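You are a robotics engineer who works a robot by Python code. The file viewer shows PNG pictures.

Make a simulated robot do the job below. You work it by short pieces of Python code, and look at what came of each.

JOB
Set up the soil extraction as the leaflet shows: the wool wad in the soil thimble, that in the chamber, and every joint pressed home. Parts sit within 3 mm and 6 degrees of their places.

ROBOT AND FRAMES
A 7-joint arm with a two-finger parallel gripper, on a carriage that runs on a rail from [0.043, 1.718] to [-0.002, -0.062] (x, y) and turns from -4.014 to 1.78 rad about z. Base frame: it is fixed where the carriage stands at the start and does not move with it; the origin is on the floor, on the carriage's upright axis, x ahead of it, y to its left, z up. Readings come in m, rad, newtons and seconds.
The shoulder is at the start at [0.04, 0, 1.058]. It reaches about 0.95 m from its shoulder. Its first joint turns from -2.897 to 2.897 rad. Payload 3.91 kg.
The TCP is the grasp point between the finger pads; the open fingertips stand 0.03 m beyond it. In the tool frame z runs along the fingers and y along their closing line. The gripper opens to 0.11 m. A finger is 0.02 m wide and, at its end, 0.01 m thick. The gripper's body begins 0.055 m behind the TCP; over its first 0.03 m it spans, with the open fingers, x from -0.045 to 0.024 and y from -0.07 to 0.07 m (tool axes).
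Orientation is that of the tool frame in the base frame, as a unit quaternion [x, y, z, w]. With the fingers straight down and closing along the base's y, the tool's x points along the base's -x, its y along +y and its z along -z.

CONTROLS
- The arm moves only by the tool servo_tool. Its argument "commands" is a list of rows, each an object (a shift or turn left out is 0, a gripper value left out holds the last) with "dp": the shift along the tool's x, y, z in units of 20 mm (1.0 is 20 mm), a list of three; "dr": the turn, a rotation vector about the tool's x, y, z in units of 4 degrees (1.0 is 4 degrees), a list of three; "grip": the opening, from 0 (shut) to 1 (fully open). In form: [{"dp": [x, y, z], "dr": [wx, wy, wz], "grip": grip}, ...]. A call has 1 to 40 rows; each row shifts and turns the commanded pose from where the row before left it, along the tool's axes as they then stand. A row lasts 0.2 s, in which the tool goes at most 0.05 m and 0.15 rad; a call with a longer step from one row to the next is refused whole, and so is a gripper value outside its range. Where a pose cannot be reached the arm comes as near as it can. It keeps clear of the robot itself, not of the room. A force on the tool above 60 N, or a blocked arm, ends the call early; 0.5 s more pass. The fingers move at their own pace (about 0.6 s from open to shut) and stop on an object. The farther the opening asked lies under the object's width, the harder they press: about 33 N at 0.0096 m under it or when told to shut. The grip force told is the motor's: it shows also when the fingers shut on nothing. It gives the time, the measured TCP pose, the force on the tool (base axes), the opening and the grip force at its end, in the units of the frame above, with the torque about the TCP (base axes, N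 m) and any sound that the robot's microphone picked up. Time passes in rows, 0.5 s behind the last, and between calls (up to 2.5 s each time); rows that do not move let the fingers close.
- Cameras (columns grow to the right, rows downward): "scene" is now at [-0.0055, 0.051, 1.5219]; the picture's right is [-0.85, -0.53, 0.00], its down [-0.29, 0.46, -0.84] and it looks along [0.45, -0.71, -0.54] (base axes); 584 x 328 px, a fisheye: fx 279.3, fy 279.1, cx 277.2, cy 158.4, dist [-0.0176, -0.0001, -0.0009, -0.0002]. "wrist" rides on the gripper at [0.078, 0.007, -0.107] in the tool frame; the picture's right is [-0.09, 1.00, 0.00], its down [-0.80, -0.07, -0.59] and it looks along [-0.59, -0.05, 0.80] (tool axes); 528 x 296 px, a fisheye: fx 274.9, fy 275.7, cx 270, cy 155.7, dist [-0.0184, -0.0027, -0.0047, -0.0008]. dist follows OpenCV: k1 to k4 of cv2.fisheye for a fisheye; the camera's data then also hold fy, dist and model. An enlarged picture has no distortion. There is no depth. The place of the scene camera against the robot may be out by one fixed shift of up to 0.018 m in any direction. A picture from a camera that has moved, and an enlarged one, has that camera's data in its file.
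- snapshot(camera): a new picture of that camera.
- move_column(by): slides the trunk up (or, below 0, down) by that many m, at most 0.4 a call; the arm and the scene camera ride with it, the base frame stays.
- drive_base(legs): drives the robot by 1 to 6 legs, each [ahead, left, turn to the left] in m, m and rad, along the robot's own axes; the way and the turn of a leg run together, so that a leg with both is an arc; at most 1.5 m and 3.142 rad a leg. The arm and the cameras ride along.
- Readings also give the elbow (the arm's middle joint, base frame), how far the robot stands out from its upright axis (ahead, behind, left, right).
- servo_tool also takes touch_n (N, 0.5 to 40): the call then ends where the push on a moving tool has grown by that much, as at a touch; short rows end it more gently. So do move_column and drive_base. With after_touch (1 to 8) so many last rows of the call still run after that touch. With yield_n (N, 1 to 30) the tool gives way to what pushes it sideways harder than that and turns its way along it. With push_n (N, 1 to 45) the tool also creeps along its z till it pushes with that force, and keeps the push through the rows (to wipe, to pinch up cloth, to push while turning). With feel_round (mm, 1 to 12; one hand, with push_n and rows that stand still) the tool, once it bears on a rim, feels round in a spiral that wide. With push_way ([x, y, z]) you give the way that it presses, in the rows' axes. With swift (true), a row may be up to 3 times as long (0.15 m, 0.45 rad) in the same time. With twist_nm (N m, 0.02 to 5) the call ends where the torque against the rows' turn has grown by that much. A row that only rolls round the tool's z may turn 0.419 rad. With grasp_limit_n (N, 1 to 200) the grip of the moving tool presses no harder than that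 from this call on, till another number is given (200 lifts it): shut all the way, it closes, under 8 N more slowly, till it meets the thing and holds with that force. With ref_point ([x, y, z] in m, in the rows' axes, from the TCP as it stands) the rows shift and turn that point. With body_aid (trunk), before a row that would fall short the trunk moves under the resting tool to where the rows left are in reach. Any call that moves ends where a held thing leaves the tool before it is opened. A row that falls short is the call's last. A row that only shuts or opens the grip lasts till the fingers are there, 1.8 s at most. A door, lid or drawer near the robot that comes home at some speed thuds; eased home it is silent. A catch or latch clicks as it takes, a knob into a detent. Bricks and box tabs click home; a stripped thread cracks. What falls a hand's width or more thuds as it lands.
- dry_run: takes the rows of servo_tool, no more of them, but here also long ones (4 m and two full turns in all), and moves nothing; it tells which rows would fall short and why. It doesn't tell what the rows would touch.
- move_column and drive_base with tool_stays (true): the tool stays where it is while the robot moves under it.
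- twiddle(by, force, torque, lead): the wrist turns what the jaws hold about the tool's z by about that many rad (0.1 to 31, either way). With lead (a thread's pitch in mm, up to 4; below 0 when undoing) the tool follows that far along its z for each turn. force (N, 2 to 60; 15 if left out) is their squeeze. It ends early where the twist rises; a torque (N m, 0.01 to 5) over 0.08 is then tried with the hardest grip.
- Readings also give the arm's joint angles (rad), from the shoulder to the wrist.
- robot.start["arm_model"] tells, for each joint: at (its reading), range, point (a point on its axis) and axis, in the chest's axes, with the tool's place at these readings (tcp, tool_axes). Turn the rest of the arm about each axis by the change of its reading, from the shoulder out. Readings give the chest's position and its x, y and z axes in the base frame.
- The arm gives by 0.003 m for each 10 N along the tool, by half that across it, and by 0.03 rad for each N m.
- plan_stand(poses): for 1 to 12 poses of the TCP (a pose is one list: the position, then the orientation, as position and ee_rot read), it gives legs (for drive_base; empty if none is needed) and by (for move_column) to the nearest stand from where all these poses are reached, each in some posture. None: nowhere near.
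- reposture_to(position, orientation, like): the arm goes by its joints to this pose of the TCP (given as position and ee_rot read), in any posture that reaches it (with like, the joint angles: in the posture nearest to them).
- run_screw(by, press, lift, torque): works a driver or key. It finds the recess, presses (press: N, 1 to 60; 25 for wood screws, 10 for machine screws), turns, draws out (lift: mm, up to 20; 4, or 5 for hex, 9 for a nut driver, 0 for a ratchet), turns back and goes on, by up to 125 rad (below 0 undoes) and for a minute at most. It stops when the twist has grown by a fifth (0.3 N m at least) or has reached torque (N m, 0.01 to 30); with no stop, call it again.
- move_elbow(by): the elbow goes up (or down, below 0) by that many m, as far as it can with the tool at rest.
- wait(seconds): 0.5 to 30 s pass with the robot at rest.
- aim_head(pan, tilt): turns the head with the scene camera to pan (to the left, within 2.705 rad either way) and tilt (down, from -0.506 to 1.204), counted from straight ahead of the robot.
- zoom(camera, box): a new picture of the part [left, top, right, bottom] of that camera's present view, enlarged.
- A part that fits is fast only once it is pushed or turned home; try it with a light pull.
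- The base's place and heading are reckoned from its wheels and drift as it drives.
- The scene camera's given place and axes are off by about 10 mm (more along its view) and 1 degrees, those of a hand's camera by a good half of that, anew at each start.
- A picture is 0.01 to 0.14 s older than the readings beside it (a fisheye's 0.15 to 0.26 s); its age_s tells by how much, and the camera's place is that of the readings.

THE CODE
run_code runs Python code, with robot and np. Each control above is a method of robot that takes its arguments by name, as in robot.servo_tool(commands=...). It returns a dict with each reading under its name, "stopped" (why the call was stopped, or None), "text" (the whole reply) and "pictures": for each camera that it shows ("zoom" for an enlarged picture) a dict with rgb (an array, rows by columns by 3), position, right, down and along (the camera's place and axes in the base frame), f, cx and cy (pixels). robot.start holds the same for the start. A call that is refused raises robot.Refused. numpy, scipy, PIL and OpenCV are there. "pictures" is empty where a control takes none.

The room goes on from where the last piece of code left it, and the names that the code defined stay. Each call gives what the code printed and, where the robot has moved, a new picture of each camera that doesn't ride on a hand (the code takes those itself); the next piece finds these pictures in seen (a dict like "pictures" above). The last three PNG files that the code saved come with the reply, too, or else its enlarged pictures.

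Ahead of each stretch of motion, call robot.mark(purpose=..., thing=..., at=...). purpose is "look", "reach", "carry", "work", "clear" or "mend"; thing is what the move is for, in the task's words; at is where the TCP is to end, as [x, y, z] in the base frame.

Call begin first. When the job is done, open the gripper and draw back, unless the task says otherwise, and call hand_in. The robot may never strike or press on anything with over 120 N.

Request:
begin()

```text
The code runs in /workdir/runs/start0.
time_s: 0.0
position: [0.1195, -0.4182, 1.1468]
ee_rot: [0.0, 1.0, -0.001, 0.0]
wrist_force: [-0.2, -1.2, -0.1]
ft_torque: [0.01, -0.01, 0.02]
opening: 0.1097
finger_force: 0.1
joint angles: [1.426, 0.093, 0.045, 1.81, -0.005, 1.239, -1.379]
elbow: [0.0522, -0.0733, 1.4333]
trunk travel left (down, up): [-0.503, 0.087]
robot x, y, heading: [0.0005, -0.0026, 0.002]
stands out: [0.209, 0.209, 1.931, 0.488]
chest position: [0.0004, 0.0003, 1.0578]
chest axes: [[1.0, 0.0, 0.0], [0.0, 1.0, 0.0], [0.0, 0.0, 1.0]]
head pan, tilt: [-1.011, 0.576]
at 0 s; pictures: scene
```

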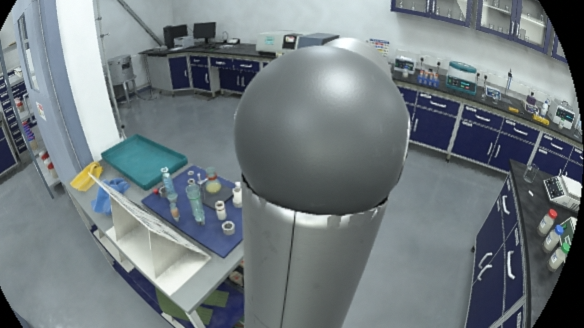

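```python
from PIL import Image
print({k:(v if k not in('pictures',) else None) for k,v in robot.start.items()})
p=robot.start['pictures']['scene']
print({k:v for k,v in p.items() if k!='rgb'})
w=robot.snapshot(camera='wrist')
print(w['text'])
Image.fromarray(w['pictures']['wrist']['rgb']).resize((1056,592),Image.LANCZOS).save('w.png')
z=robot.zoom(camera='scene',box=[60,120,280,300])
print(z['text'])
Image.fromarray(z['pictures']['zoom']['rgb']).save('z.png')
z=robot.zoom(camera='scene',box=[140,155,260,245])
print({k:v for k,v in z['pictures']['zoom'].items() if k!='rgb'})
Image.fromarray(z['pictures']['zoom']['rgb']).save('z2.png')
```

```text
{'stopped': None, 'text': 'time_s: 0.0\nposition: [0.1195, -0.4182, 1.1468]\nee_rot: [0.0, 1.0, -0.001, 0.0]\nwrist_force: [-0.2, -1.2, -0.1]\nft_torque: [0.01, -0.01, 0.02]\nopening: 0.1097\nfinger_force: 0.1\njoint angles: [1.426, 0.093, 0.045, 1.81, -0.005, 1.239, -1.379]\nelbow: [0.0522, -0.0733, 1.4333]\ntrunk travel left (down, up): [-0.503, 0.087]\nrobot x, y, heading: [0.0005, -0.0026, 0.002]\nstands out: [0.209, 0.209, 1.931, 0.488]\nchest position: [0.0004, 0.0003, 1.0578]\nchest axes: [[1.0, 0.0, 0.0], [0.0, 1.0, 0.0], [0.0, 0.0, 1.0]]\nhead pan, tilt: [-1.011, 0.576]', 'time_s': 0.0, 'position': [0.1195, -0.4182, 1.1468], 'ee_rot': [0.0, 1.0, -0.001, 0.0], 'wrist_force': [-0.2, -1.2, -0.1], 'ft_torque': [0.01, -0.01, 0.02], 'opening': 0.1097, 'finger_force': 0.1, 'joint angles': [1.426, 0.093, 0.045, 1.81, -0.005, 1.239, -1.379], 'elbow': [0.0522, -0.0733, 1.4333], 'trunk travel left (down, up)': [-0.503, 0.087], 'robot x, y, heading': [0.0005, -0.0026, 0.002], 'stands out': [0.209, 0.209, 1.931, 0.488], 'chest position': [0.0004, 0.0003, 1.0578], 'chest axes': [[1.0, 0.0, 0.0], [0.0, 1.0, 0.0], [0.0, 0.0, 1.0]], 'head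 pan, tilt': [-1.011, 0.576], 'pictures': None, 'arm_model': {'at': [1.42524, 0.09285, 0.0452, 1.80903, -0.00454, 1.23988, -1.37864], 'range': [[-2.86234, 2.86234], [-1.46608, 2.05949], [-2.56563, 2.56563], [0.03491, 2.56563], [-2.86234, 2.86234], [-2.00713, 2.00713], [-3.00197, 3.00197]], 'point': [[0.04, 0.0, -0.16], [0.04, 0.0, 0.0], [0.0415, -0.0105, 0.1135], [0.0523, -0.0718, 0.3749], [0.0752, -0.1909, 0.3732], [0.1194, -0.4181, 0.2936], [0.1194, -0.4181, 0.2236]], 'axis': [[0.0, 0.0, -1.0], [0.9894, 0.145, 0.0], [0.0135, -0.0918, 0.9957], [0.9819, 0.1894, 0.0042], [0.1804, -0.9283, -0.3251], [0.9816, 0.1908, -0.0001], [-0.0001, 0.0001, -1.0]], 'slides': [False, False, False, False, False, False, False], 'tcp': [0.1194, -0.4181, 0.0886], 'tool_axes': [[-1.0, 0.0001, 0.0001], [0.0001, 1.0, 0.0001], [-0.0001, 0.0001, -1.0]]}}
{'position': array([-0.0055,  0.051 ,  1.5219]), 'right': array([-0.8475, -0.5308,  0.    ]), 'down': array([-0.2887,  0.461 , -0.8391]), 'along': array([ 0.4454, -0.7112, -0.5439]), 'f': 279.3, 'cx': 277.2, 'cy': 158.4, 'fy': 279.1, 'dist': array([-0.0176, -0.0001, -0.0009, -0.0002]), 'model': 'fisheye', 'age_s': 0.226}
taken
1.79 times; it has an f, cx and cy of its own
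{'position': array([-0.0055,  0.051 ,  1.5219]), 'right': array([-0.8475, -0.5308,  0.    ]), 'down': array([-0.2887,  0.461 , -0.8391]), 'along': array([ 0.4454, -0.7112, -0.5439]), 'f': 1173.4, 'cx': 656.2, 'cy': 92.3, 'age_s': 0.226}
at 0 s; pictures: w.png, z.png, z2.png
```

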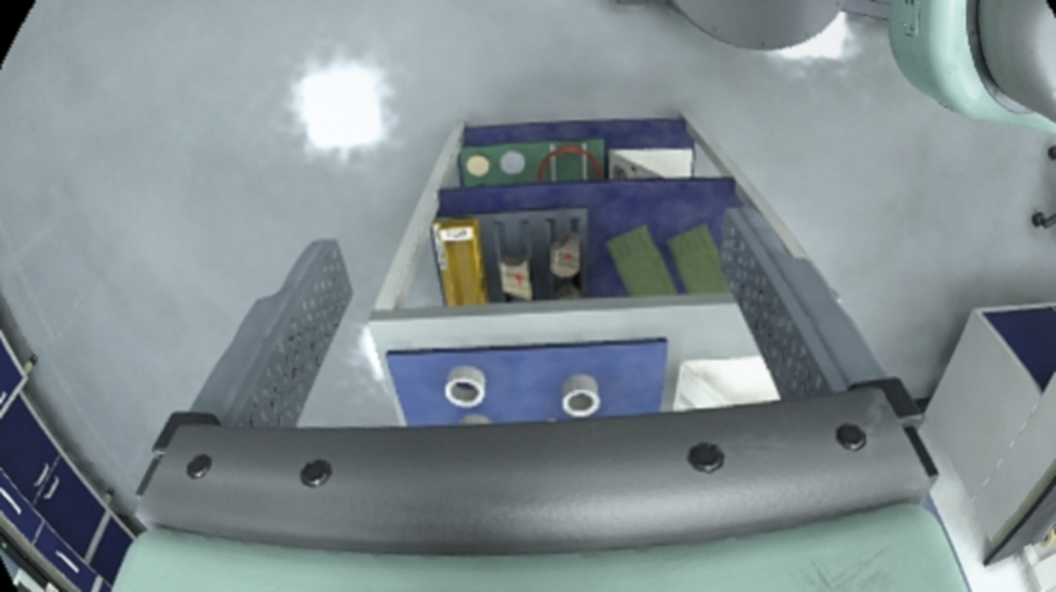

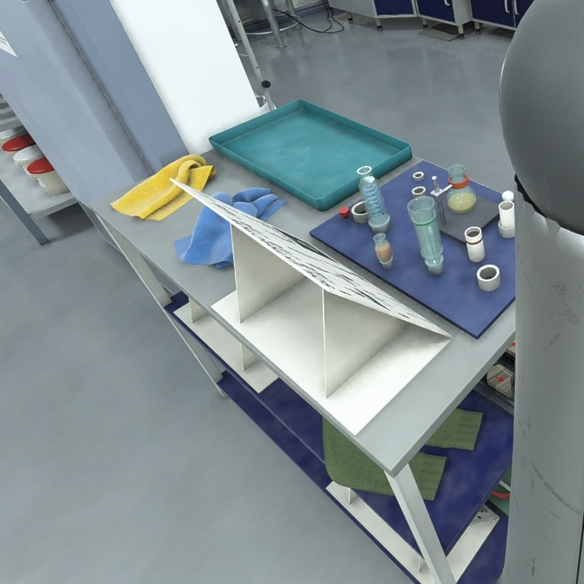

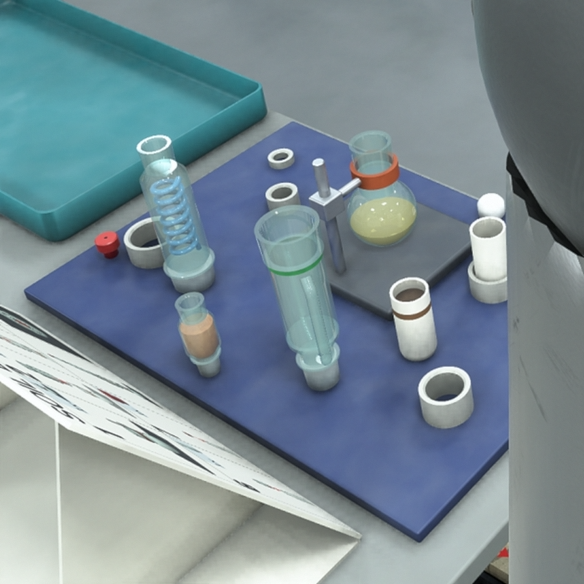

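```python
import cv2
from scipy.spatial.transform import Rotation as R
from PIL import ImageDraw
np.set_printoptions(precision=4,suppress=True)
def Rc(p): return np.array([p['right'],p['down'],p['along']]).T
def ray(p,u,v):
    fy=p.get('fy',p['f'])
    x=(u-p['cx'])/p['f']; y=(v-p['cy'])/fy
    if p.get('model')=='fisheye':
        td=np.hypot(x,y); t=td; k=p['dist']
        for i in range(20): t=td/(1+k[0]*t**2+k[1]*t**4+k[2]*t**6+k[3]*t**8)
        d=np.array([np.sin(t)*x/td,np.sin(t)*y/td,np.cos(t)])
    else: d=np.array([x,y,1.])
    d=Rc(p)@d
    return np.array(p['position']),d/np.linalg.norm(d)
def proj(p,X):
    c=Rc(p).T@(np.array(X)-p['position']); fy=p.get('fy',p['f'])
    if p.get('model')=='fisheye':
        r=np.hypot(c[0],c[1]); t=np.arctan2(r,c[2]); k=p['dist']
        td=t*(1+k[0]*t**2+k[1]*t**4+k[2]*t**6+k[3]*t**8)
        return np.array([p['cx']+p['f']*td*c[0]/r,p['cy']+fy*td*c[1]/r])
    return np.array([p['cx']+p['f']*c[0]/c[2],p['cy']+fy*c[1]/c[2]])
def onz(p,u,v,z):
    o,d=ray(p,u,v); return o+d*(z-o[2])/d[2]
def tri(rs):
    A=np.zeros((3,3));b=np.zeros(3)
    for o,d in rs:
        M=np.eye(3)-np.outer(d,d);A+=M;b+=M@o
    X=np.linalg.solve(A,b)
    return X,[round(float(np.linalg.norm(np.cross(X-o,d))),4) for o,d in rs]
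P={}
def save(p,name,s=1):
    im=Image.fromarray(p['rgb'])
    if s!=1: im=im.resize((int(im.width*s),int(im.height*s)),Image.LANCZOS)
    im.save(name+'.png')
def Z(cam,box,name,s=1):
    p=robot.zoom(camera=cam,box=[float(b) for b in box])['pictures']['zoom']; P[name]=p; save(p,name,s); return p
def S(cam,name,s=2):
    p=robot.snapshot(camera=cam)['pictures'][cam]; P[name]=p; save(p,name,s); return p
P['s0']=robot.start['pictures']['scene']; P['w0']=w['pictures']['wrist']; P['z2']=z['pictures']['zoom']
Z('wrist',[180,130,345,230],'wz0',2)
Z('scene',[150,160,210,230],'sz1',1.5)
Z('scene',[190,162,250,238],'sz2',1.5)
print(tri([ray(P['z2'],420,535),ray(P['w0'],333,170)]))
print(tri([ray(P['z2'],445,385),ray(P['w0'],290.5,201)]))
```

```text
(array([ 0.4194, -0.3088,  0.8053]), [0.0024, 0.0024])
(array([ 0.4736, -0.4048,  0.837 ]), [0.0007, 0.0007])
at 0 s; pictures: wz0.png, sz1.png, sz2.png
```

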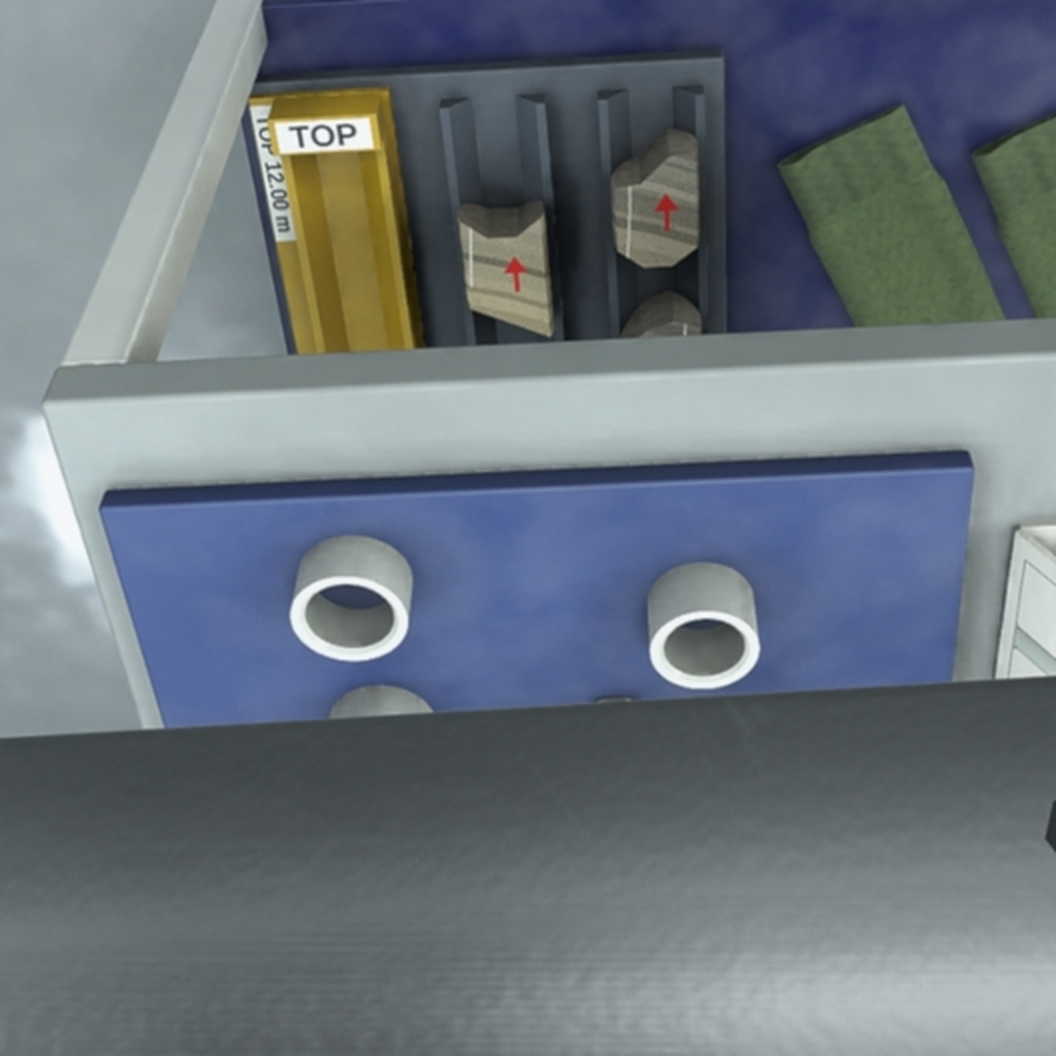

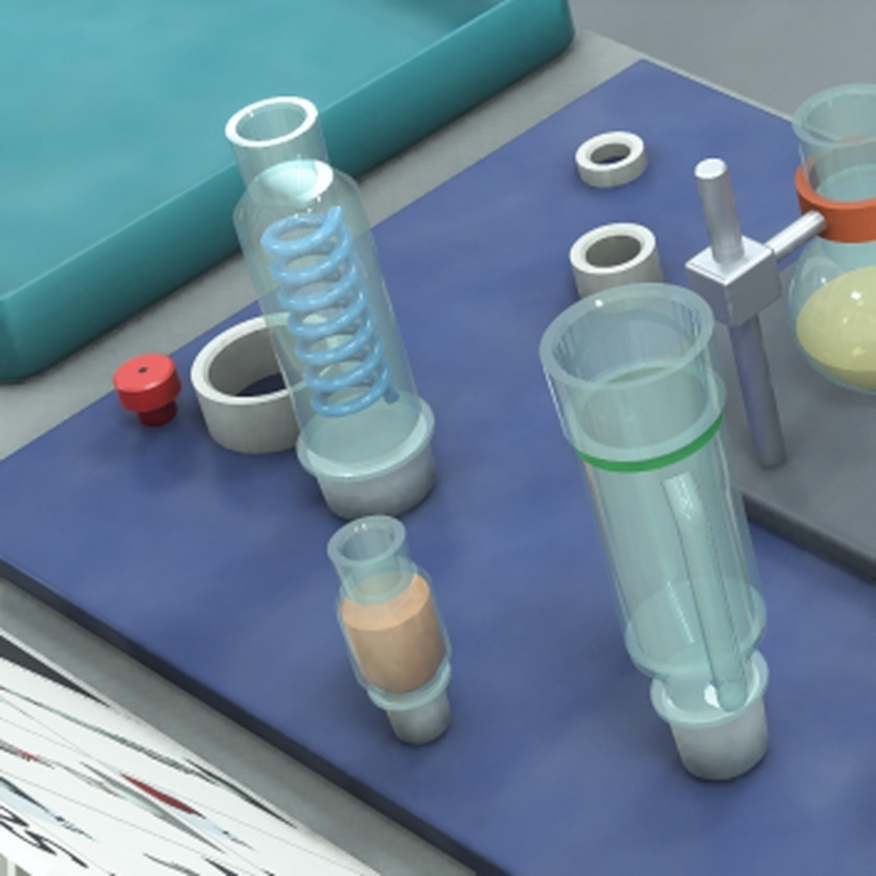

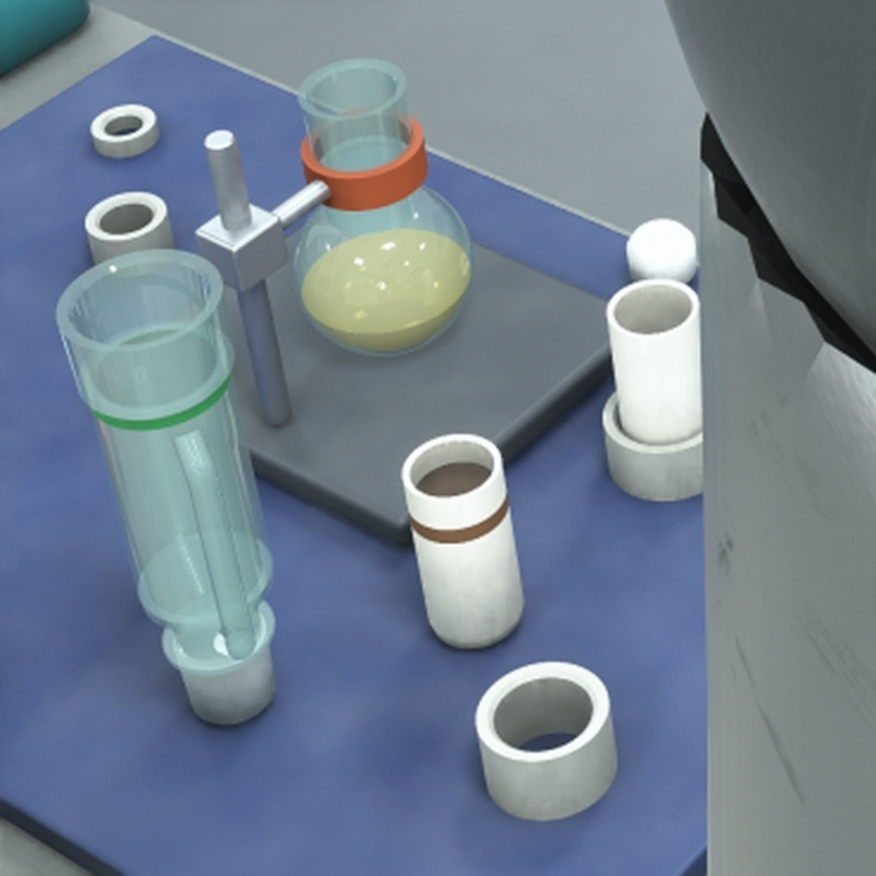

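```python
zm=0.806
p=P['sz1']
for n,(u,v) in dict(cond=(381,480),dry=(421,720),cham=(722,742),stop=(157,412),ring=(258,408),matc=(642,60)).items(): print(n,onz(p,u/1.5,v/1.5,zm))
p=P['sz2']
for n,(u,v) in dict(cham=(232,690),soil=(474,618),ring=(550,768),ring2=(662,462),wad=(660,272),rod=(277,420)).items(): print(n,onz(p,u/1.5,v/1.5,zm))
def height(p,u,v,xy):
    o,d=ray(p,u,v); t=np.dot(np.array(xy[:2])-o[:2],d[:2])/np.dot(d[:2],d[:2]); return o+d*t
p=P['sz1']
print('cond top',height(p,272/1.5,122/1.5,onz(p,381/1.5,480/1.5,zm)))
print('dry top',height(p,367/1.5,541/1.5,onz(p,421/1.5,720/1.5,zm)))
print('cham top',height(p,627/1.5,335/1.5,onz(p,722/1.5,742/1.5,zm)))
p=P['sz2']
print('soil top',height(p,452/1.5,466/1.5,onz(p,474/1.5,618/1.5,zm)))
p=Z('scene',[60,120,280,300],'z1')
print('leaflet front corner',onz(p,450,337,0.798),onz(p,355,433,0.798),onz(p,211,305,0.798))
print('table',onz(p,393,470,0.798),onz(p,90,205,0.798))
Z('scene',[80,165,220,275],'z3',2)
print(robot.start['arm_model'])
```

```text
cond [ 0.7695 -0.4029  0.806 ]
dry [ 0.6707 -0.3362  0.806 ]
cham [ 0.5856 -0.3788  0.806 ]
stop [ 0.8634 -0.3852  0.806 ]
ring [ 0.8356 -0.4051  0.806 ]
matc [ 0.8832 -0.6272  0.806 ]
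cham [ 0.5845 -0.3785  0.806 ]
soil [ 0.5405 -0.4434  0.806 ]
ring [ 0.4773 -0.4075  0.806 ]
ring2 [ 0.5354 -0.5347  0.806 ]
wad [ 0.6023 -0.6168  0.806 ]
rod [ 0.6649 -0.4793  0.806 ]
cond top [ 0.7706 -0.4012  0.9546]
dry top [ 0.671  -0.3357  0.8804]
cham top [ 0.5865 -0.3775  0.9661]
soil top [ 0.5402 -0.4437  0.8725]
leaflet front corner [ 0.4599 -0.2856  0.798 ] [ 0.4613 -0.0985  0.798 ] [ 0.8704 -0.107   0.798 ]
table [ 0.3774 -0.0941  0.798 ] [ 1.3974 -0.1075  0.798 ]
{'at': [1.42524, 0.09285, 0.0452, 1.80903, -0.00454, 1.23988, -1.37864], 'range': [[-2.86234, 2.86234], [-1.46608, 2.05949], [-2.56563, 2.56563], [0.03491, 2.56563], [-2.86234, 2.86234], [-2.00713, 2.00713], [-3.00197, 3.00197]], 'point': [[0.04, 0.0, -0.16], [0.04, 0.0, 0.0], [0.0415, -0.0105, 0.1135], [0.0523, -0.0718, 0.3749], [0.0752, -0.1909, 0.3732], [0.1194, -0.4181, 0.2936], [0.1194, -0.4181, 0.2236]], 'axis': [[0.0, 0.0, -1.0], [0.9894, 0.145, 0.0], [0.0135, -0.0918, 0.9957], [0.9819, 0.1894, 0.0042], [0.1804, -0.9283, -0.3251], [0.9816, 0.1908, -0.0001], [-0.0001, 0.0001, -1.0]], 'slides': [False, False, False, False, False, False, False], 'tcp': [0.1194, -0.4181, 0.0886], 'tool_axes': [[-1.0, 0.0001, 0.0001], [0.0001, 1.0, 0.0001], [-0.0001, 0.0001, -1.0]]}
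at 0 s; pictures: z1.png, z3.png
```

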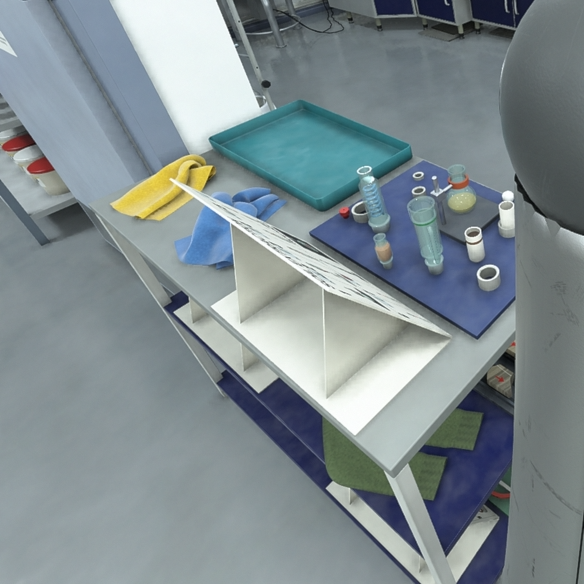

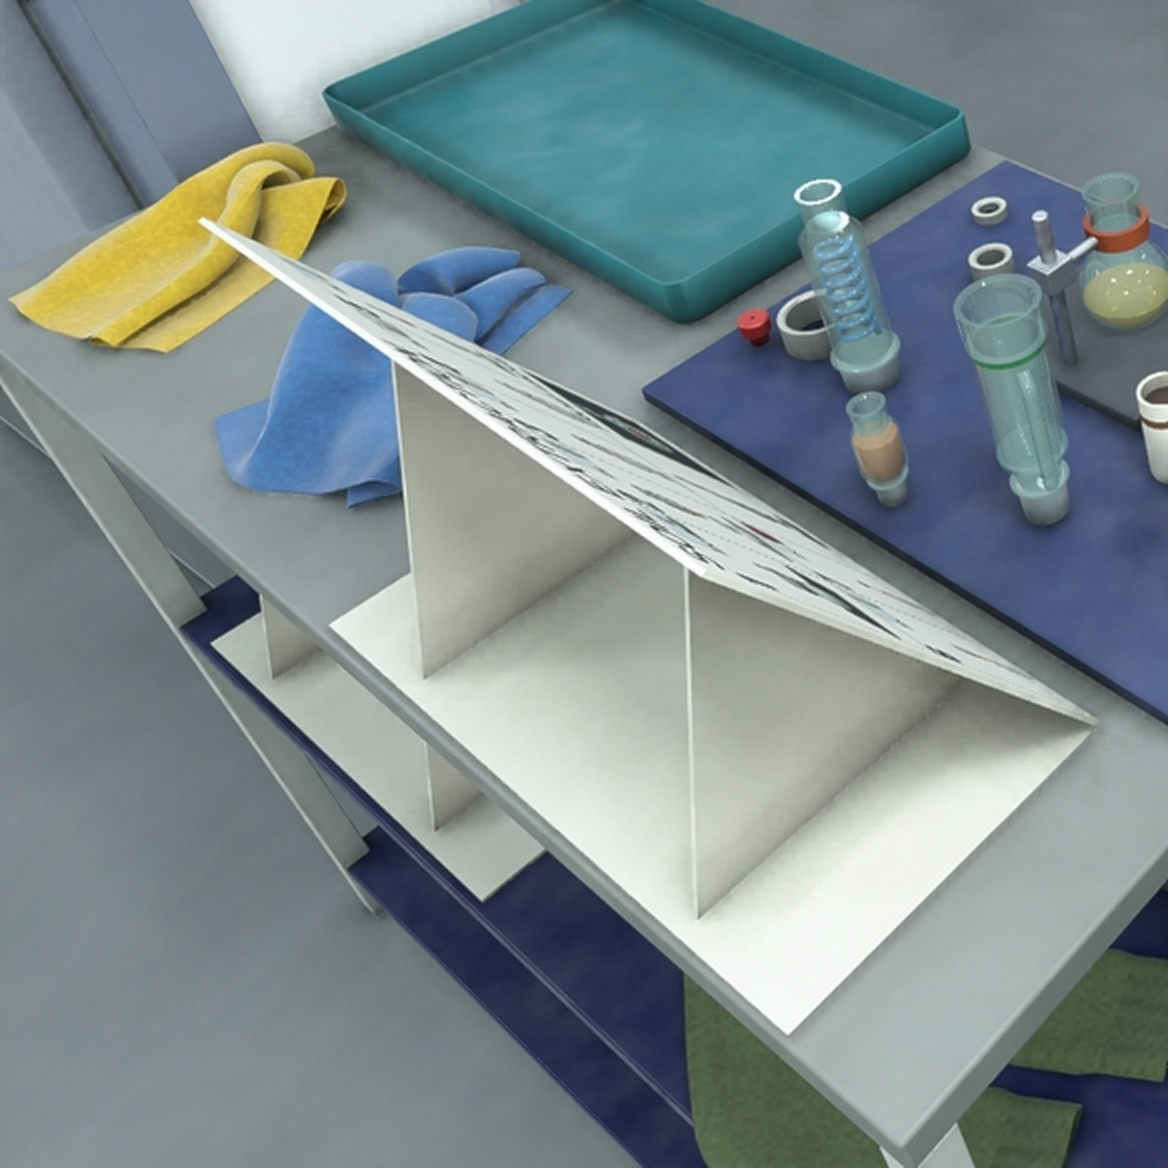

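```python
p=P['z3']
def onx(p,u,v,x):
    o,d=ray(p,u,v); return o+d*(x-o[0])/d[0]
A=onz(p,1097/2,720/2,0.80); B=onx(p,708/2,571/2,0.462); C=onx(p,203/2,218/2,0.872)
print(A,B,C)
D=A+(C-B)
# mosaic
W,H=1000,900
uu,vv=np.meshgrid(np.linspace(-0.1,1.1,W),np.linspace(-0.1,1.1,H))
X=B[None,None]+uu[...,None]*(C-B)+vv[...,None]*(A-B)
out=np.zeros((H,W,3),np.uint8)
for box in ([85,165,135,215],[115,185,165,235],[140,205,190,255],[165,225,215,275]):
    q=robot.zoom(camera='scene',box=box)['pictures']['zoom']
    c=(X-q['position'])@Rc(q)
    mu=(q['cx']+q['f']*c[...,0]/c[...,2]).astype(np.float32); mv=(q['cy']+q['f']*c[...,1]/c[...,2]).astype(np.float32)
    im=cv2.remap(q['rgb'],mu,mv,cv2.INTER_CUBIC); m=(mu>1)&(mu<q['rgb'].shape[1]-2)&(mv>1)&(mv<q['rgb'].shape[0]-2)
    out[m]=im[m]
Image.fromarray(out).save('leaf.png')
AM=robot.start['arm_model']
q0=np.array(AM['at']); QR=np.array(AM['range']); PT=np.array(AM['point']); AX=np.array(AM['axis']); AX/=np.linalg.norm(AX,axis=1)[:,None]
def fk(q,chest=np.array([0,0,1.0578]),hd=0.):
    Rr=R.from_euler('z',hd).as_matrix(); t=np.array(chest,float); pts=[]
    for i in range(7):
        pts.append(Rr@PT[i]+t)
        Ri=R.from_rotvec(AX[i]*(q[i]-q0[i])).as_matrix()
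        t=Rr@(PT[i]-Ri@PT[i])+t; Rr=Rr@Ri
    return Rr@np.array(AM['tcp'])+t, Rr@np.array(AM['tool_axes']).T, np.array(pts)
print(fk(np.zeros(7)))
```

```text
[ 0.4564 -0.2877  0.8   ] [ 0.462  -0.1378  1.0564] [ 0.872  -0.1457  1.0549]
(array([ 0.04  , -0.    ,  2.0029]), array([[ 1.    ,  0.0001,  0.    ],
       [-0.0001,  1.    , -0.    ],
       [-0.    ,  0.    ,  1.    ]]), array([[ 0.04  ,  0.    ,  0.8978],
       [ 0.04  ,  0.    ,  1.0578],
       [ 0.04  , -0.    ,  1.1718],
       [ 0.0778,  0.0001,  1.4378],
       [ 0.04  , -0.    ,  1.5531],
       [ 0.04  ,  0.    ,  1.7979],
       [ 0.04  ,  0.    ,  1.8679]]))
at 0 s; pictures: leaf.png
```

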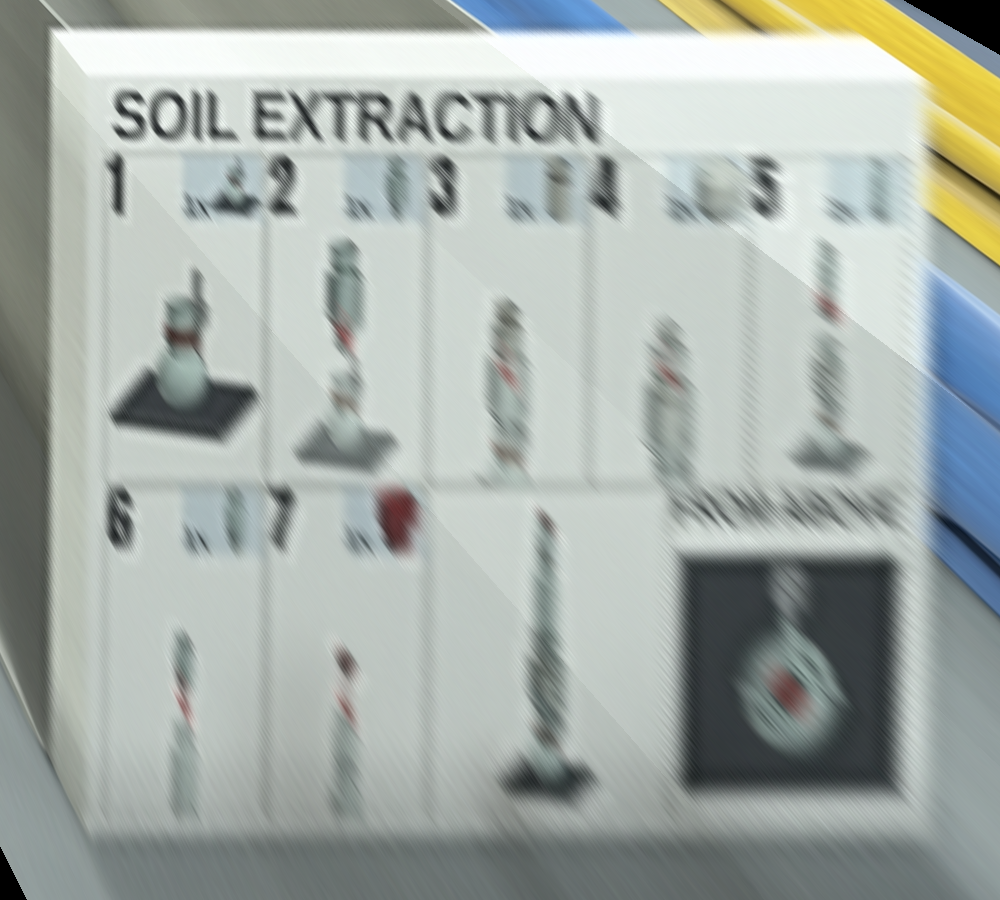

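```python
from scipy.optimize import least_squares
def ori(az,pit,top=True):
    a,t=np.radians([az,pit])
    z=np.array([np.cos(t)*np.cos(a),np.cos(t)*np.sin(a),-np.sin(t)]); x=np.array([np.sin(t)*np.cos(a),np.sin(t)*np.sin(a),np.cos(t)])
    if not top: x=-x
    return np.array([x,np.cross(z,x),z]).T
def ik(p,Rm,seed,chest=np.array([0,0,1.0578]),hd=0.,w=0.002):
    seed=np.clip(seed,QR[:,0]+1e-3,QR[:,1]-1e-3)
    def f(q):
        t,Rr,_=fk(q,chest,hd)
        return np.r_[(t-p)*5,R.from_matrix(Rr@Rm.T).as_rotvec(),w*(q-seed)]
    r=least_squares(f,seed,bounds=(QR[:,0],QR[:,1]),max_nfev=60)
    return r.x,np.linalg.norm(r.fun[:6])
p=P['sz2']
print('plate',[onz(p,u/1.5,v/1.5,0.816) for u,v in [(402,527),(277,420),(600,295),(470,245),(605,345),(255,462)]])
print('flask top',height(p,353/1.5,87/1.5,[0.65,-0.53]))
poses={'cham':([0.585,-0.378,0.93]),'cham_p':[0.65,-0.53,1.03],'thim':[0.53,-0.443,0.875],'wad':[0.585,-0.61,0.835],'cond':[0.77,-0.403,0.91],'dry':[0.671,-0.336,0.86],'stop':[0.845,-0.38,0.835],'top':[0.63,-0.53,1.29]}
ch=np.array([0,-0.058,1.0578]);hd=-0.6
for n,pp in poses.items():
    for az in (-30,-15,0,15):
        best=[]
        for seed in ([0.3,1.1,0,0.8,-1.2,0.6,-2.0],[0.3,1.1,0,0.8,1.2,-0.6,2.0]):
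            q,e=ik(np.array(pp),ori(az,30),np.array(seed),ch,hd)
            best.append(f"{np.round(q,2)} e={e:.3f}")
        print(n,az,*best)
```

```text
plate [array([ 0.5816, -0.4554,  0.816 ]), array([ 0.6556, -0.4719,  0.816 ]), array([ 0.6041, -0.5851,  0.816 ]), array([ 0.6648, -0.5821,  0.816 ]), array([ 0.5843, -0.5641,  0.816 ]), array([ 0.6465, -0.4523,  0.816 ])]
flask top [ 0.6524 -0.5272  0.9266]
cham -30 [-0.55  0.71 -0.52  2.05 -0.2  -0.61 -2.66] e=0.000 [ 0.47  0.79  0.72  2.05  0.39 -0.7   2.41] e=0.000
cham -15 [-0.12  0.66 -0.13  2.02 -0.54 -0.65 -2.79] e=0.000 [ 0.77  0.99  1.02  2.02  0.26 -0.52  2.06] e=0.000
cham 0 [ 0.24  0.7   0.21  1.95 -0.99 -0.6  -2.75] e=0.000 [ 0.9   1.14  1.15  1.95  0.38 -0.24  1.63] e=0.000
cham 15 [ 0.5   0.8   0.48  1.82 -1.58 -0.55 -2.5 ] e=0.000 [0.86 1.08 1.03 1.82 0.82 0.16 1.08] e=0.000
cham_p -30 [-0.01  0.72 -0.11  1.51 -0.91 -0.21 -2.25] e=0.000 [ 0.44  0.79  0.59  1.51  0.82 -0.18  1.93] e=0.000
cham_p -15 [ 0.3   0.76  0.25  1.44 -1.58 -0.29 -1.95] e=0.000 [0.56 0.86 0.69 1.44 0.92 0.08 1.59] e=0.000
cham_p 0 [ 0.34  0.83  0.24  1.31 -1.92 -0.57 -1.78] e=0.000 [0.48 0.87 0.48 1.31 0.99 0.47 1.46] e=0.000
cham_p 15 [ 0.26  0.92  0.05  1.1  -1.95 -0.94 -1.78] e=0.000 [0.43 0.95 0.38 1.1  0.9  0.82 1.46] e=0.000
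thim -30 [-0.2   0.79 -0.33  2.06 -0.29 -0.78 -2.78] e=0.000 [ 0.64  0.92  0.69  2.06  0.1  -0.71  2.49] e=0.000
thim -15 [ 0.14  0.78 -0.03  2.01 -0.67 -0.76 -2.87] e=0.000 [ 0.99  1.2   1.05  2.01  0.13 -0.46  1.9 ] e=0.000
thim 0 [ 0.48  0.84  0.28  1.91 -1.15 -0.65 -2.82] e=0.000 [ 1.07  1.3   1.13  1.91  0.36 -0.13  1.42] e=0.000
thim 15 [ 0.61  0.92  0.41  1.77 -1.7  -0.66 -2.54] e=0.000 [0.97 1.18 0.95 1.77 0.7  0.28 1.05] e=0.000
wad -30 [ 0.14  1.08 -0.14  1.44 -0.65 -0.53 -2.59] e=0.000 [ 0.77  1.31  0.89  1.44  0.25 -0.32  1.94] e=0.000
wad -15 [ 0.47  1.13  0.26  1.34 -1.27 -0.45 -2.51] e=0.000 [ 0.84  1.39  0.97  1.34  0.55 -0.01  1.38] e=0.000
wad 0 [ 0.45  1.2   0.17  1.17 -1.71 -0.69 -2.17] e=0.000 [0.66 1.27 0.58 1.17 0.97 0.48 1.11] e=0.000
wad 15 [ 0.39  1.31  0.01  0.89 -1.87 -1.02 -2.03] e=0.000 [0.55 1.34 0.4  0.89 0.87 0.87 1.21] e=0.000
cond -30 [ 0.13  1.09  0.6   1.33 -2.34  0.47 -1.17] e=0.000 [ 0.05  1.05  0.45  1.33  0.78 -0.41  2.12] e=0.000
cond -15 [-0.22  1.01 -0.13  1.32 -0.74 -0.32 -2.42] e=0.000 [ 0.26  1.14  0.73  1.32  0.57 -0.25  1.9 ] e=0.000
cond 0 [ 0.12  1.07  0.36  1.23 -1.51 -0.28 -2.19] e=0.000 [0.33 1.19 0.78 1.23 0.78 0.05 1.48] e=0.000
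cond 15 [ 0.04  1.13  0.13  1.06 -1.8  -0.65 -1.91] e=0.000 [0.21 1.18 0.49 1.06 0.94 0.49 1.37] e=0.000
dry -30 [ 0.16  0.99  0.56  1.79 -2.68  0.74 -0.71] e=0.000 [ 0.15  0.98  0.55  1.79  0.46 -0.74  2.44] e=0.000
dry -15 [-0.38  0.91 -0.26  1.8  -0.35 -0.65 -2.74] e=0.000 [ 0.36  1.06  0.73  1.8   0.16 -0.57  2.33] e=0.000
dry 0 [-0.03  0.91  0.08  1.74 -0.76 -0.61 -2.81] e=0.000 [ 0.62  1.29  1.04  1.74  0.23 -0.33  1.76] e=0.000
dry 15 [ 0.3   1.02  0.47  1.63 -1.39 -0.46 -2.66] e=0.000 [0.64 1.32 1.04 1.63 0.53 0.02 1.3 ] e=0.000
stop -30 [-0.13  1.35  0.39  0.88 -2.1   0.36 -1.29] e=0.000 [-0.19  1.33  0.24  0.88  1.08 -0.3   1.96] e=0.000
stop -15 [-0.27  1.31 -0.11  0.9  -0.85 -0.18 -2.25] e=0.000 [ 0.    1.37  0.55  0.9   0.72 -0.14  1.86] e=0.000
stop 0 [-0.12  1.36  0.09  0.79 -1.63 -0.34 -1.83] e=0.000 [0.01 1.4  0.47 0.79 1.   0.2  1.49] e=0.000
stop 15 [-0.12  1.51 -0.06  0.46 -1.85 -0.7  -1.59] e=0.000 [-0.06  1.51  0.19  0.47  1.02  0.64  1.59] e=0.000
top -30 [ 0.61  0.63  0.96  1.15 -0.76  0.57 -2.84] e=0.000 [ 0.7   0.75  1.25  1.15  2.05 -0.68  0.44] e=0.000
top -15 [ 0.72  1.19  1.95  1.07 -1.52  1.03 -3.  ] e=0.000 [ 0.12  0.53 -0.06  1.07  0.76  0.69  2.26] e=0.000
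top 0 [ 0.75  1.28  2.06  1.18 -1.57  1.03 -3.  ] e=0.220 [0.26 0.64 0.07 0.89 0.83 0.95 2.06] e=0.000
top 15 [ 0.77  1.35  2.13  1.25 -1.57  1.02 -3.  ] e=0.447 [0.28 0.84 0.07 0.53 0.88 1.29 1.99] e=0.000
at 0 s; pictures: none, as the robot has not moved
```

```python
def quat(Rm): return [float(x) for x in R.from_matrix(Rm).as_quat()]
for az,pit in ((0,30),(0,40),(-10,40)):
    r=robot.plan_stand(poses=[list(map(float,pp))+quat(ori(az,pit)) for pp in poses.values()])
    print(az,pit,r['text'])
CT=np.array([0.078,0.007,-0.107])
Rt0=R.from_quat(robot.start['ee_rot']).as_matrix()
CR=Rt0.T@Rc(P['w0']); CT=Rt0.T@(P['w0']['position']-np.array(robot.start['position']))
print(CR,CT,{k:v for k,v in P['w0'].items() if k!='rgb'})
def vcam(pp,Rm):
    c=dict(P['w0']); M=Rm@CR; c.update(position=np.array(pp)+Rm@CT,right=M[:,0],down=M[:,1],along=M[:,2]); return c
pts=dict(A=A,B=B,C=C,D=D,above=[0.81,-0.25,0.86],p2=[0.585,-0.195,0.96],flask=[0.652,-0.527,0.927],cham=[0.585,-0.378,0.966],thim=[0.54,-0.443,0.872],wad=[0.6,-0.61,0.82])
for pp,az,pit in (([0.45,-0.47,1.10],15,25),([0.45,-0.45,1.08],20,25),([0.48,-0.45,1.08],10,30)):
    c=vcam(pp,ori(az,pit)); print(pp,az,pit,{k:np.round(proj(c,v)).tolist() for k,v in pts.items()})
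    print(ik(np.array(pp),ori(az,pit),np.array([0.3,0.6,0.2,1.8,1.2,0.6,1.4]),ch,-0.8))
```

```text
0 30 legs: None
by: None
0 40 legs: None
by: None
-10 40 legs: None
by: None
[[-0.0885 -0.8017 -0.5911]
 [ 0.9961 -0.0725 -0.0508]
 [-0.0022 -0.5933  0.805 ]] [ 0.0762  0.0065 -0.1068] {'position': array([ 0.0433, -0.4115,  1.2536]), 'right': array([0.0885, 0.9961, 0.0002]), 'down': array([ 0.8017, -0.0713,  0.5934]), 'along': array([ 0.5911, -0.0524, -0.8049]), 'f': 274.9, 'cx': 270.0, 'cy': 155.7, 'fy': 275.7, 'dist': array([-0.0184, -0.0027, -0.0047, -0.0008]), 'model': 'fisheye', 'age_s': 0.189}
[0.45, -0.47, 1.1] 15 25 {'A': [178.0, 220.0], 'B': [19.0, 121.0], 'C': [162.0, -41.0], 'D': [247.0, 51.0], 'above': [215.0, 45.0], 'p2': [120.0, 93.0], 'flask': [352.0, 94.0], 'cham': [229.0, 98.0], 'thim': [278.0, 174.0], 'wad': [387.0, 170.0]}
(array([0.4883, 0.4465, 0.2893, 1.8299, 1.2772, 1.012 , 1.0124]), np.float64(3.5520052554071354e-06))
[0.45, -0.45, 1.08] 20 25 {'A': [188.0, 212.0], 'B': [27.0, 95.0], 'C': [189.0, -57.0], 'D': [271.0, 43.0], 'above': [239.0, 34.0], 'p2': [137.0, 73.0], 'flask': [381.0, 93.0], 'cham': [254.0, 86.0], 'thim': [299.0, 171.0], 'wad': [409.0, 176.0]}
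(array([0.4925, 0.4767, 0.3115, 1.8526, 1.246 , 1.0427, 0.9526]), np.float64(3.761962314937125e-06))
[0.48, -0.45, 1.08] 10 30 {'A': [178.0, 231.0], 'B': [-6.0, 153.0], 'C': [133.0, -52.0], 'D': [232.0, 38.0], 'above': [198.0, 35.0], 'p2': [99.0, 102.0], 'flask': [356.0, 84.0], 'cham': [224.0, 100.0], 'thim': [283.0, 176.0], 'wad': [394.0, 160.0]}
(array([0.3981, 0.4247, 0.2969, 1.88  , 1.3129, 0.8189, 1.0565]), np.float64(3.958335017177645e-06))
at 0 s; pictures: scene
```

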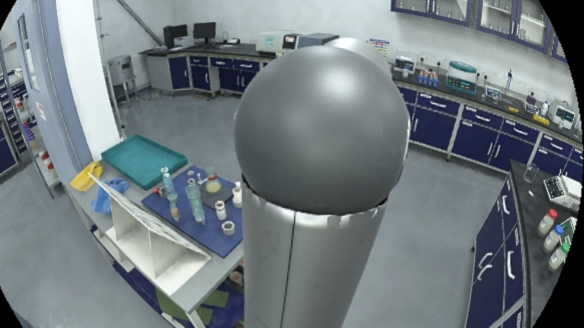

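```python
for n,pp in poses.items():
    for az,pit in ((0,30),(-15,30),(-25,20)):
        r=robot.plan_stand(poses=[list(map(float,pp))+quat(ori(az,pit))])
        print(n,az,pit,r['text'].replace('\n',' '))
```

```text
cham 0 30 legs: [] by: 0.0
cham -15 30 legs: [] by: 0.0
cham -25 20 legs: [] by: 0.0
cham_p 0 30 legs: [[-0.0017, -0.0662, 0.0]] by: 0.0
cham_p -15 30 legs: [[-0.0017, -0.0662, 0.0]] by: 0.0
cham_p -25 20 legs: [[-0.0012, -0.0468, 0.0]] by: 0.0
thim 0 30 legs: [] by: 0.0
thim -15 30 legs: [] by: 0.0
thim -25 20 legs: [] by: 0.0
wad 0 30 legs: [[-0.0017, -0.0662, 0.0]] by: -0.1
wad -15 30 legs: [[-0.0017, -0.0662, 0.0]] by: -0.1
wad -25 20 legs: [[-0.0017, -0.0662, 0.0]] by: -0.1
cond 0 30 legs: [[-0.0017, -0.0662, 0.0]] by: 0.0
cond -15 30 legs: [[-0.0017, -0.0662, 0.0]] by: 0.0
cond -25 20 legs: [[-0.0017, -0.0662, 0.0]] by: 0.0
dry 0 30 legs: [] by: 0.0
dry -15 30 legs: [] by: 0.0
dry -25 20 legs: [] by: 0.0
stop 0 30 legs: [[-0.0017, -0.0662, 0.0]] by: -0.1
stop -15 30 legs: [[-0.0017, -0.0662, 0.0]] by: -0.1
stop -25 20 legs: [[-0.0017, -0.0662, 0.0]] by: -0.1
top 0 30 legs: [[-0.0017, -0.0662, 0.0]] by: 0.0
top -15 30 legs: [[-0.0017, -0.0662, 0.0]] by: 0.0
top -25 20 legs: [[-0.0017, -0.0662, 0.0]] by: 0.0
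at 0 s; pictures: scene
```

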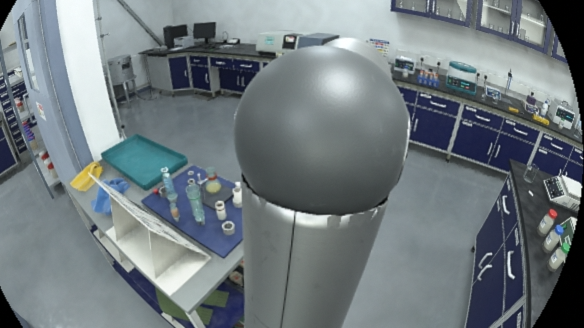

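```python
def show(r):
    print('t',r['time_s'],'stop',r['stopped'],'p',r['position'],'F',r['wrist_force'],'T',r['ft_torque'],'open',r['opening'],r['finger_force'],'q',r['joint angles'],'chest',r['chest position'])
    known=('time_s','position','ee_rot','wrist_force','ft_torque','opening','finger_force','joint angles','elbow','trunk travel','robot x','stands out','chest','head pan')
    for l in r['text'].split('\n'):
        if not l.startswith(known): print('   >',l)
robot.mark(purpose='reach',thing='chamber',at=[0.585,-0.378,0.93])
r=robot.drive_base(legs=[[-0.0015,-0.056,0],[0,0,-0.7]],tool_stays=True)
print(r['text'])
```

```text
time_s: 7.4
position: [0.1198, -0.4173, 1.1453]
ee_rot: [-0.001, 1.0, -0.002, 0.001]
wrist_force: [-0.1, -0.1, 0.0]
ft_torque: [-0.02, 0.0, -0.04]
opening: 0.1097
finger_force: 0.1
joint angles: [1.0, -0.119, 0.358, 2.033, 0.044, 1.215, -1.358]
elbow: [0.0432, -0.0725, 1.4378]
trunk travel left (down, up): [-0.503, 0.087]
robot x, y, heading: [-0.0012, -0.0605, -0.702]
stands out: [0.379, 1.325, 1.627, 0.267]
chest position: [-0.0023, -0.0555, 1.0581]
chest axes: [[0.7674, -0.6412, 0.0], [0.6412, 0.7674, -0.0001], [0.0, 0.0001, 1.0]]
head pan, tilt: [-1.011, 0.576]
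at 7 s; pictures: scene
```

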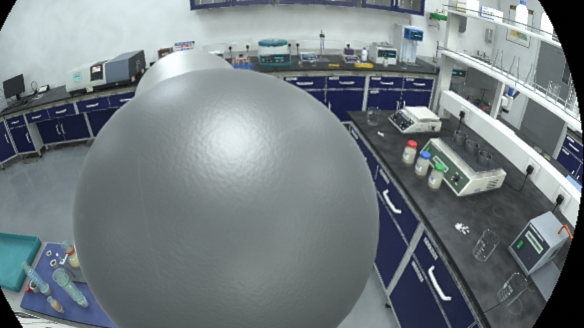

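```python
def chest(r): 
    a=np.array(r['chest axes']); return np.array(r['chest position']),float(np.arctan2(a[0][1],a[0][0]))
ch,hd=chest(r)
print(fk(np.array(r['joint angles']),ch,hd)[0])
pp=np.array([0.46,-0.45,1.08]); Rm=ori(20,25)
q,e=ik(pp,Rm,np.array([0.55,0.5,0.35,1.8,1.2,0.9,1.0]),ch,hd); print(q,e)
qs=np.array(r['joint angles'])
for s in np.linspace(0,1,6): print(fk(qs+(q-qs)*s,ch,hd)[0])
r=robot.reposture_to(position=pp.tolist(),orientation=quat(Rm),like=q.tolist()); show(r)
r=robot.aim_head(pan=0.0,tilt=0.55); show(r)
print({k:v for k,v in r['pictures'].get('scene',{}).items() if k!='rgb'})
S('wrist','w1')
```

```text
[ 0.1196 -0.4166  1.1465]
[0.6169 0.5037 0.3566 1.8182 1.2228 1.0175 0.9777] 6.040425969715821e-07
[ 0.1196 -0.4166  1.1465]
[ 0.1938 -0.4277  1.126 ]
[ 0.2668 -0.4343  1.1126]
[ 0.3362 -0.4391  1.1032]
[ 0.4008 -0.444   1.0937]
[ 0.46 -0.45  1.08]
t 10.6 stop None p [0.4599, -0.4503, 1.0795] F [-0.5, 0.2, -0.4] T [0.0, 0.0, 0.01] open 0.1097 0.0 q [0.628, 0.503, 0.368, 1.824, 1.225, 1.012, 0.977] chest [-0.0023, -0.0556, 1.0584]
t 12.3 stop None p [0.4595, -0.4505, 1.0794] F [-0.2, -0.5, -0.1] T [-0.02, 0.01, 0.03] open 0.1097 0.1 q [0.628, 0.503, 0.368, 1.824, 1.225, 1.012, 0.974] chest [-0.0023, -0.0556, 1.0584]
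{}
at 12 s; pictures: scene, w1.png
```

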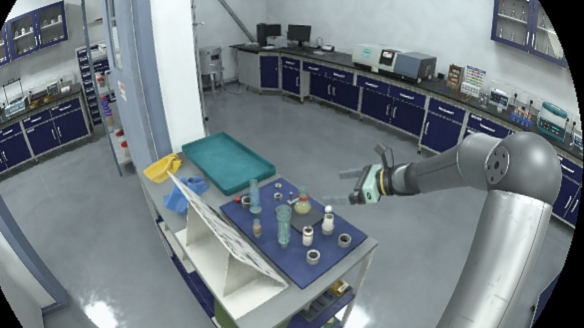

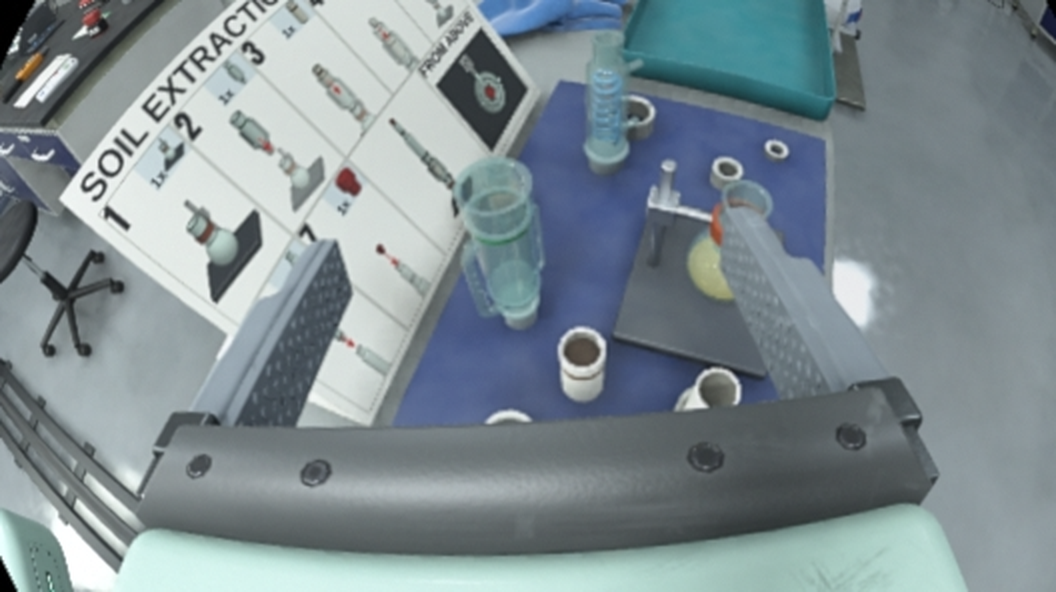

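```python
P['s1']=seen['scene']; print({k:v for k,v in seen['scene'].items() if k!='rgb'})
W,H=1700,1250
uu,vv=np.meshgrid(np.linspace(-0.05,1.08,W),np.linspace(-0.05,1.08,H))
X=B[None,None]+uu[...,None]*(C-B)+vv[...,None]*(A-B)
out=np.zeros((H,W,3),np.uint8)
for l in (20,70,120,170,220):
  for t in (0,50,100,150):
    q=robot.zoom(camera='wrist',box=[l,t,l+70,t+70])['pictures']['zoom']
    c=(X-q['position'])@Rc(q)
    mu=(q['cx']+q['f']*c[...,0]/c[...,2]).astype(np.float32); mv=(q['cy']+q['f']*c[...,1]/c[...,2]).astype(np.float32)
    im=cv2.remap(q['rgb'],mu,mv,cv2.INTER_CUBIC); m=(mu>1)&(mu<q['rgb'].shape[1]-2)&(mv>1)&(mv<q['rgb'].shape[0]-2)&(im.sum(2)>0)
    out[m]=im[m]
Image.fromarray(out).save('leaf.png')
Image.fromarray(out[600:1250,1050:1700]).resize((1100,1100),Image.LANCZOS).save('leaf2.png')
```

```text
{'position': array([0.1332, 0.027 , 1.525 ]), 'right': array([-0.6416, -0.7671,  0.    ]), 'down': array([-0.4016,  0.3359, -0.852 ]), 'along': array([ 0.6535, -0.5466, -0.5236]), 'f': 279.3, 'cx': 277.2, 'cy': 158.4, 'fy': 279.1, 'dist': array([-0.0176, -0.0001, -0.0009, -0.0002]), 'model': 'fisheye', 'age_s': 0.227}
at 12 s; pictures: leaf.png, leaf2.png
```

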